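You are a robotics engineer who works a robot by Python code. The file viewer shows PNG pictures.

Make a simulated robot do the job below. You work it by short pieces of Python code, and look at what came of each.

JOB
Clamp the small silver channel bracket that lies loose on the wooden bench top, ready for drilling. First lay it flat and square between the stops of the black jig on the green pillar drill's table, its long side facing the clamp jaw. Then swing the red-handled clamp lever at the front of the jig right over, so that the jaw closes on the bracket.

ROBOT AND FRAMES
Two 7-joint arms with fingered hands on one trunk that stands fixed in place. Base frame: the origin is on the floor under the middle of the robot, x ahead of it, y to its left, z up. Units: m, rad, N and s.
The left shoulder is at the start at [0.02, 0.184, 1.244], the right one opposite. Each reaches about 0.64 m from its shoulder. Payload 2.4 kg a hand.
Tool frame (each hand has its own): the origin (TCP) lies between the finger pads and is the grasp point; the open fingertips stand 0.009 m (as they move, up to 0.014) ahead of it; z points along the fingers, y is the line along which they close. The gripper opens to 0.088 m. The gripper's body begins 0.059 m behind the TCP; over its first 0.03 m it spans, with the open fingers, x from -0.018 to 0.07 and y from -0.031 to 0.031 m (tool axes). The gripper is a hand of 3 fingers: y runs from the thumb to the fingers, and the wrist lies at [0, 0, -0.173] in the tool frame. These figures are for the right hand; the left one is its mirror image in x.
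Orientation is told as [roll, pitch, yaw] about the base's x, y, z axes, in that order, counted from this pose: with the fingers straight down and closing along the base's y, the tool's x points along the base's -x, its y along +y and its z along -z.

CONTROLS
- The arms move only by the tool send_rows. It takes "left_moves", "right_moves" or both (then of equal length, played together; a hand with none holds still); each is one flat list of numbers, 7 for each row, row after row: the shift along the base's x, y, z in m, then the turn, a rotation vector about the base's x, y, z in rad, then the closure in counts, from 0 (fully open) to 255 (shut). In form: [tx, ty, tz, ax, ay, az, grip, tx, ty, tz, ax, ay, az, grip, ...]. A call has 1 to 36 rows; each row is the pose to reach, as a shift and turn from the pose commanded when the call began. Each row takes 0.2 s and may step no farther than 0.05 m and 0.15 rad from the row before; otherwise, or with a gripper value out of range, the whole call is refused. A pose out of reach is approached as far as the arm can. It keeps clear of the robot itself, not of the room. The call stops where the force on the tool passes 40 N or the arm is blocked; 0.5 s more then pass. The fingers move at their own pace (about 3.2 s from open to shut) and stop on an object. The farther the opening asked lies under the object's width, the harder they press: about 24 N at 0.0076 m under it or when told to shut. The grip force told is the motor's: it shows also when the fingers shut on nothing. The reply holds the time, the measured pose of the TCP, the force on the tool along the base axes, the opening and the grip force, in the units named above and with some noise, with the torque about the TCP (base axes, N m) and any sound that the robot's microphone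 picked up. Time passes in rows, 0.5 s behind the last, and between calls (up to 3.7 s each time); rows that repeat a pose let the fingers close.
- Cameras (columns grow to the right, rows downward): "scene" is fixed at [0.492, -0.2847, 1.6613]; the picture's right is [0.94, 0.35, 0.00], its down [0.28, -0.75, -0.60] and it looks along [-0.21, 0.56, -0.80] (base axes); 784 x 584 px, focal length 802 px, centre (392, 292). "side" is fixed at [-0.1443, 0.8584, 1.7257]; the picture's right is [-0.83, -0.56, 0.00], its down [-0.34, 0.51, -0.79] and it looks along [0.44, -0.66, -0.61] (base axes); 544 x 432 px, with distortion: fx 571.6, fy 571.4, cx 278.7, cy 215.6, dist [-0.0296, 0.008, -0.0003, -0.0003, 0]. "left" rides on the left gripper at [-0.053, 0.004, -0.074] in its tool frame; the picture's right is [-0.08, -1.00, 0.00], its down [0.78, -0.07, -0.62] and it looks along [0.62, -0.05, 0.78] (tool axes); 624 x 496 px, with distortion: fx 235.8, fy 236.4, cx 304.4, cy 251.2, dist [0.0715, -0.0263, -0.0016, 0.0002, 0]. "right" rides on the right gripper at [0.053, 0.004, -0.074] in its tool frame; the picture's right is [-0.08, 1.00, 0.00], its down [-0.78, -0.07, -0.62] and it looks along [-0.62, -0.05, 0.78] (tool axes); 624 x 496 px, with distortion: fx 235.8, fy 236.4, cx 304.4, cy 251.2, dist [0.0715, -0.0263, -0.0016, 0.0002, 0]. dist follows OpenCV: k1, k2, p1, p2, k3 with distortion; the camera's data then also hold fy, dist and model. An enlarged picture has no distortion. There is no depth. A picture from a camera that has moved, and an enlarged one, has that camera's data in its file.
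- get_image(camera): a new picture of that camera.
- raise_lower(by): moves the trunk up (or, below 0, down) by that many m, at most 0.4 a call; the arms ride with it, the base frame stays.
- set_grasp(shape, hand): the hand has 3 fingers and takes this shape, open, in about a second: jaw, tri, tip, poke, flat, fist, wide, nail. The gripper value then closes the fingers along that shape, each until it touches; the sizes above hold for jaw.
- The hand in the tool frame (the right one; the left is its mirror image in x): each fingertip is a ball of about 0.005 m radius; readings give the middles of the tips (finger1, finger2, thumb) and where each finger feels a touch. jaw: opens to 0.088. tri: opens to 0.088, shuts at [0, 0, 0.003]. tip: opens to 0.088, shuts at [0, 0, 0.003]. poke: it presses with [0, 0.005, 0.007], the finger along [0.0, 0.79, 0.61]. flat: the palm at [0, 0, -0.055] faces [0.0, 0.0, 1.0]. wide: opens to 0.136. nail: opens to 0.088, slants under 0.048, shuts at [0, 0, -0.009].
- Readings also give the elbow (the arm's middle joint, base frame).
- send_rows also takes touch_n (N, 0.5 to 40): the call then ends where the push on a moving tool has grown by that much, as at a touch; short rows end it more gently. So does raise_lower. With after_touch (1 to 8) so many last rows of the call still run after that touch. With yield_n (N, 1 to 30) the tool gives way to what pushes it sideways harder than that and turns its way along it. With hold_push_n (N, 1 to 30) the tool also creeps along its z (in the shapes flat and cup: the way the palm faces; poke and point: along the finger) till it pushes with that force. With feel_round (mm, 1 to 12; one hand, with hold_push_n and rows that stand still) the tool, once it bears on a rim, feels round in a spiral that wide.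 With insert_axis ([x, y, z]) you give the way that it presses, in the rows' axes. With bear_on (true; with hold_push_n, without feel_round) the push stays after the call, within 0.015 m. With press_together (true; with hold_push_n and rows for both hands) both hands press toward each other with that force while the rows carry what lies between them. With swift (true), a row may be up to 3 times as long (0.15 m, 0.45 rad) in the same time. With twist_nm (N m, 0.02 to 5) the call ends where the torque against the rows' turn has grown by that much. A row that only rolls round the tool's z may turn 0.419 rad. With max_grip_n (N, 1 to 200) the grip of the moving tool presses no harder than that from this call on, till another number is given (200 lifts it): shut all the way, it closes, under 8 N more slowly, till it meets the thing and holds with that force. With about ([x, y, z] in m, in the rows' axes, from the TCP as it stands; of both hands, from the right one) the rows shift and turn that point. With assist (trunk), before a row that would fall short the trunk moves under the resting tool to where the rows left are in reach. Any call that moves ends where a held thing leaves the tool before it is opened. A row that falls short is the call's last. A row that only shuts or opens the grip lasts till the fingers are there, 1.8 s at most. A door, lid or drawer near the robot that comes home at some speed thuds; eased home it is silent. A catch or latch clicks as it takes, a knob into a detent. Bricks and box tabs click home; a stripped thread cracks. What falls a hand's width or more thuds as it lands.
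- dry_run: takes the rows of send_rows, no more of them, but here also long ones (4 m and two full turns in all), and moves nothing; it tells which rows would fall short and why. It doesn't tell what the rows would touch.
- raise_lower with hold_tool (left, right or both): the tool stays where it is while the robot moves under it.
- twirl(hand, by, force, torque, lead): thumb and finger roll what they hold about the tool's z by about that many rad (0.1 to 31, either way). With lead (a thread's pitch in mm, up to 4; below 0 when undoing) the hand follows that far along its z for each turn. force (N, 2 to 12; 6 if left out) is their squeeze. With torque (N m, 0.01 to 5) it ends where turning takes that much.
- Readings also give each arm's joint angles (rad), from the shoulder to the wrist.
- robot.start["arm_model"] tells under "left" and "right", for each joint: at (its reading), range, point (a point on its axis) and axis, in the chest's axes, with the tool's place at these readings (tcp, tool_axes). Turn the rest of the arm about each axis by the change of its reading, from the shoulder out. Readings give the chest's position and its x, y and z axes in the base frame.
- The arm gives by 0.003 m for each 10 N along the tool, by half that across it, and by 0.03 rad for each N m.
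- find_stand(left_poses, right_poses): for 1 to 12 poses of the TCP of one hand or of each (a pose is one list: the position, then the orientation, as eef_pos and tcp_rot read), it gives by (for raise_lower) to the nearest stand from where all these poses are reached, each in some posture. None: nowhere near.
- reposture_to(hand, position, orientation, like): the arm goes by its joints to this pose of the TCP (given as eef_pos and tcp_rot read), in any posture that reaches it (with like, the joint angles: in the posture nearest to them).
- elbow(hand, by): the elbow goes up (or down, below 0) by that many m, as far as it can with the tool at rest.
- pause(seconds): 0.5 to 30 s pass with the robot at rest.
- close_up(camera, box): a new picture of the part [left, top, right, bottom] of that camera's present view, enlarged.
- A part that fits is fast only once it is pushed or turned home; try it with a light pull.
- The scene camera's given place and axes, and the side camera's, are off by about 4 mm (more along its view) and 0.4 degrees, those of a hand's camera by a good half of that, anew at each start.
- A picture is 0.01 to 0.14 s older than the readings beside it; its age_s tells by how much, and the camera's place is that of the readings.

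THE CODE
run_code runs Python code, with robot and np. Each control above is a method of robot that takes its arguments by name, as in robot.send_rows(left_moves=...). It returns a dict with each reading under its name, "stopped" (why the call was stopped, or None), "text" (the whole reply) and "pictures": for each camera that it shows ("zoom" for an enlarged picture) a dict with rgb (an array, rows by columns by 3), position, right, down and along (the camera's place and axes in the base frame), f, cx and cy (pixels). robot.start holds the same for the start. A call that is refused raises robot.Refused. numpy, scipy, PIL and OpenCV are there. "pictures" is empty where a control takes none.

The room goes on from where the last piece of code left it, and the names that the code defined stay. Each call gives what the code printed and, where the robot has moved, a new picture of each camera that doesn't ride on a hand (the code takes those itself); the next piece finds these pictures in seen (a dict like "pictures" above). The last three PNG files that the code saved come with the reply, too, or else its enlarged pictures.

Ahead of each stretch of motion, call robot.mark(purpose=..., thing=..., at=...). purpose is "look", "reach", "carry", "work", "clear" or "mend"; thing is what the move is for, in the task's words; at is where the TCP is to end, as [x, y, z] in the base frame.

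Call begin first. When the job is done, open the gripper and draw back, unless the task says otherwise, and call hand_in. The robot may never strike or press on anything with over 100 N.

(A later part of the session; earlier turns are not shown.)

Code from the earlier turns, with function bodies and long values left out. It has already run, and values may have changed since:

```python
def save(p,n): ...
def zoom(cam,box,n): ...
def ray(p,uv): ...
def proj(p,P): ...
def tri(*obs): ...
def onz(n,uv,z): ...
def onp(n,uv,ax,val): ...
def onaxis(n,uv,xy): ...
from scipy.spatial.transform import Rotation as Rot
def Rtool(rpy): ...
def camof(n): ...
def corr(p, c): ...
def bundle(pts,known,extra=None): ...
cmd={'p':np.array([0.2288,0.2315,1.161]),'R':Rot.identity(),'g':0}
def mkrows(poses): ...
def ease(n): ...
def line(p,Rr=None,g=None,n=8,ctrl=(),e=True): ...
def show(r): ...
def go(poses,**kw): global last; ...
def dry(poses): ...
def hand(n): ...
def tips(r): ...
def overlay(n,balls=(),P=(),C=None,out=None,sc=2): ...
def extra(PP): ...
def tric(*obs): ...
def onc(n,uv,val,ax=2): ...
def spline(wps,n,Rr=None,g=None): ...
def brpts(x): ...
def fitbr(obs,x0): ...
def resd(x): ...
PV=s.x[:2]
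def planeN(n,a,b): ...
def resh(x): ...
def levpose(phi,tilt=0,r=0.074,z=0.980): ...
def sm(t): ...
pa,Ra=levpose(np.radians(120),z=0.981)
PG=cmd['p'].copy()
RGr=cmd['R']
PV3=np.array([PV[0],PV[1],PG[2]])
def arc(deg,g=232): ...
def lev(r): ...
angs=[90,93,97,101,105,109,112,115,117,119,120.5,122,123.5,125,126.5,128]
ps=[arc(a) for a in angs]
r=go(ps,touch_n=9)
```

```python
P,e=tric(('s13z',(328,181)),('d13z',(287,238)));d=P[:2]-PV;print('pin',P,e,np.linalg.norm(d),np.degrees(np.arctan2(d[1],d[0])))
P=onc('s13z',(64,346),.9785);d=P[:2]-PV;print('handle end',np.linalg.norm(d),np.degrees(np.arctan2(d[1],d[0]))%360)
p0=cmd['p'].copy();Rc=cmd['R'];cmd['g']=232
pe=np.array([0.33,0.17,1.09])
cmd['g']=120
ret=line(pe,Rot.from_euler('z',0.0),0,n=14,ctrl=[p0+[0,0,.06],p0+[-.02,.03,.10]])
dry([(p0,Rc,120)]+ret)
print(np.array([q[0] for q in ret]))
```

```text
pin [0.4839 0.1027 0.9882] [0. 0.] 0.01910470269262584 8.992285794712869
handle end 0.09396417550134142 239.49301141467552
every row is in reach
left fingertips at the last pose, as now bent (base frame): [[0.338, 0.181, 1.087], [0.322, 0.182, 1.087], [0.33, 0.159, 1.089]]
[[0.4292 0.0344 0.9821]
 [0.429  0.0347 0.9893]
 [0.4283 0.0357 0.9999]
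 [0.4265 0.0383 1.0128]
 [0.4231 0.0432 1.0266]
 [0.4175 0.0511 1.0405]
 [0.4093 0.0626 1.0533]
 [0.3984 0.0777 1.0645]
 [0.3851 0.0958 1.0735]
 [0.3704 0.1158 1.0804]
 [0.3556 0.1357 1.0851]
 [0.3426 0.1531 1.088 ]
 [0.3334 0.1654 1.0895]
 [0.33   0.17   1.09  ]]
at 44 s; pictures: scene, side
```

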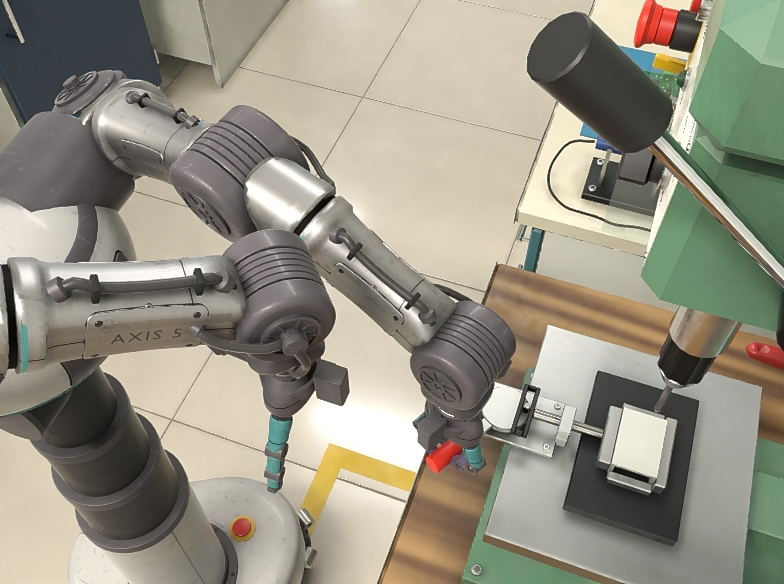

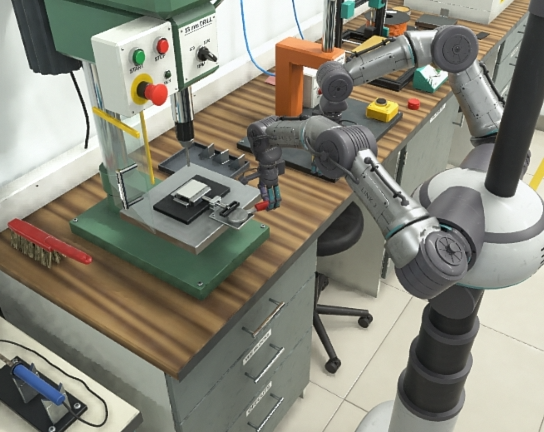

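```python
robot.mark(purpose='clear',thing='red-handled clamp lever',at=pe.tolist())
r=go([(p0,Rc,120)]+ret)
zoom('scene',[410,340,690,550],'s14z')
zoom('scene',[580,390,690,505],'s14b')
zoom('side',[160,150,290,255],'d14z');
```

```text
time_s: 49.5
left_eef_pos: [0.3302, 0.1678, 1.0902]
left_tcp_rot: [-0.008, -0.001, 0.016]
left_ft_force: [0.4, 0.3, 0.3]
left_ft_torque: [-0.02, 0.03, -0.01]
left_gripper_width: 0.0881
left_grasp_force: 0.0
left_shape: jaw
left_fingertips: [[-0.0086, 0.0499, 0.0026], [0.0074, 0.0493, 0.0037], [-0.0001, -0.0502, 0.0034]]
left_joint angles: [2.801, 0.094, 0.148, 1.717, -0.147, -1.1, 1.763]
left_elbow: [0.1237, 0.2018, 1.3396]
left joints allow a turn about the tool's z of: [5.411, -1.745]
trunk travel left (down, up): [-0.337, 0.493]
chest position: [-0.0011, 0.0009, 1.1234]
chest axes: [[1.0, 0.0, -0.0002], [0.0, 1.0, 0.0], [0.0002, 0.0, 1.0]]
s14z (584, 784, 3) {'position': array([ 0.492 , -0.2847,  1.6613]), 'right': array([0.9362, 0.3515, 0.    ]), 'down': array([ 0.2818, -0.7507, -0.5975]), 'along': array([-0.21  ,  0.5594, -0.8018]), 'f': 2231.1, 'cx': -47.4, 'cy': -133.5, 'age_s': 0.047}
s14b (584, 784, 3) {'position': array([ 0.492 , -0.2847,  1.6613]), 'right': array([0.9362, 0.3515, 0.    ]), 'down': array([ 0.2818, -0.7507, -0.5975]), 'along': array([-0.21  ,  0.5594, -0.8018]), 'f': 4074.1, 'cx': -842.0, 'cy': -497.7, 'age_s': 0.047}
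d14z (435, 544, 3) {'position': array([-0.1443,  0.8584,  1.7257]), 'right': array([-0.8312, -0.556 ,  0.    ]), 'down': array([-0.3396,  0.5077, -0.7917]), 'along': array([ 0.4402, -0.6581, -0.6109]), 'f': 2366.2, 'cx': 494.5, 'cy': 271.8, 'age_s': 0.023}
at 50 s; pictures: scene, side, s14z.png, s14b.png, d14z.png
```

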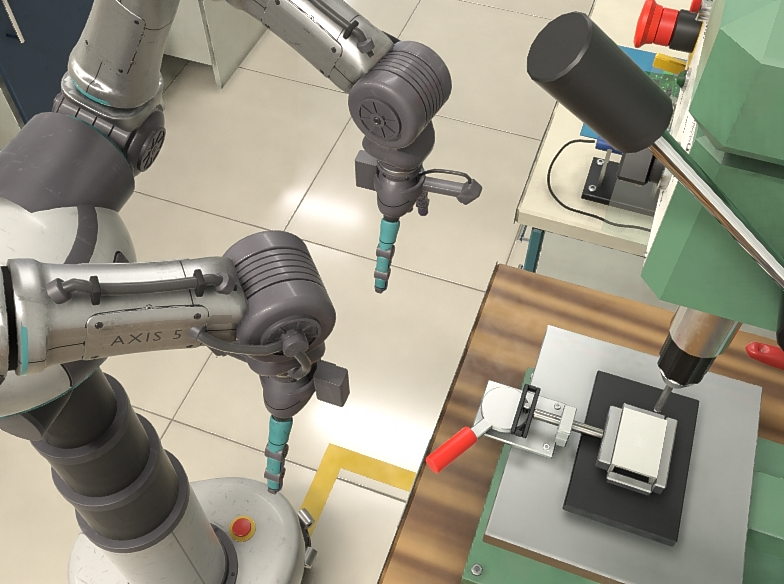

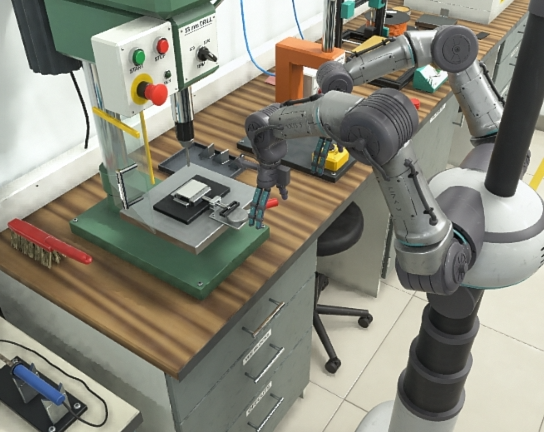

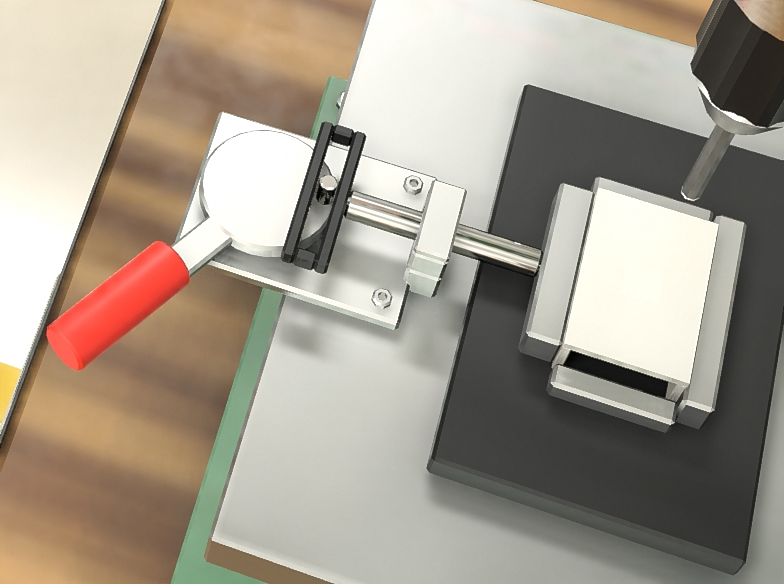

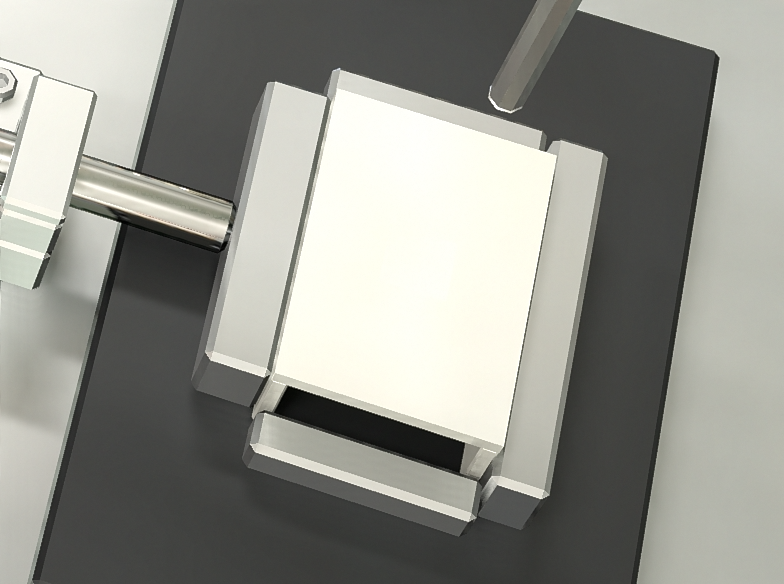

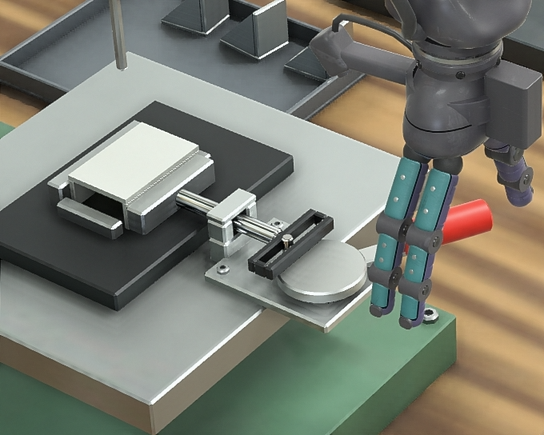

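Request:
hand_in()

```text
Handed in.
```

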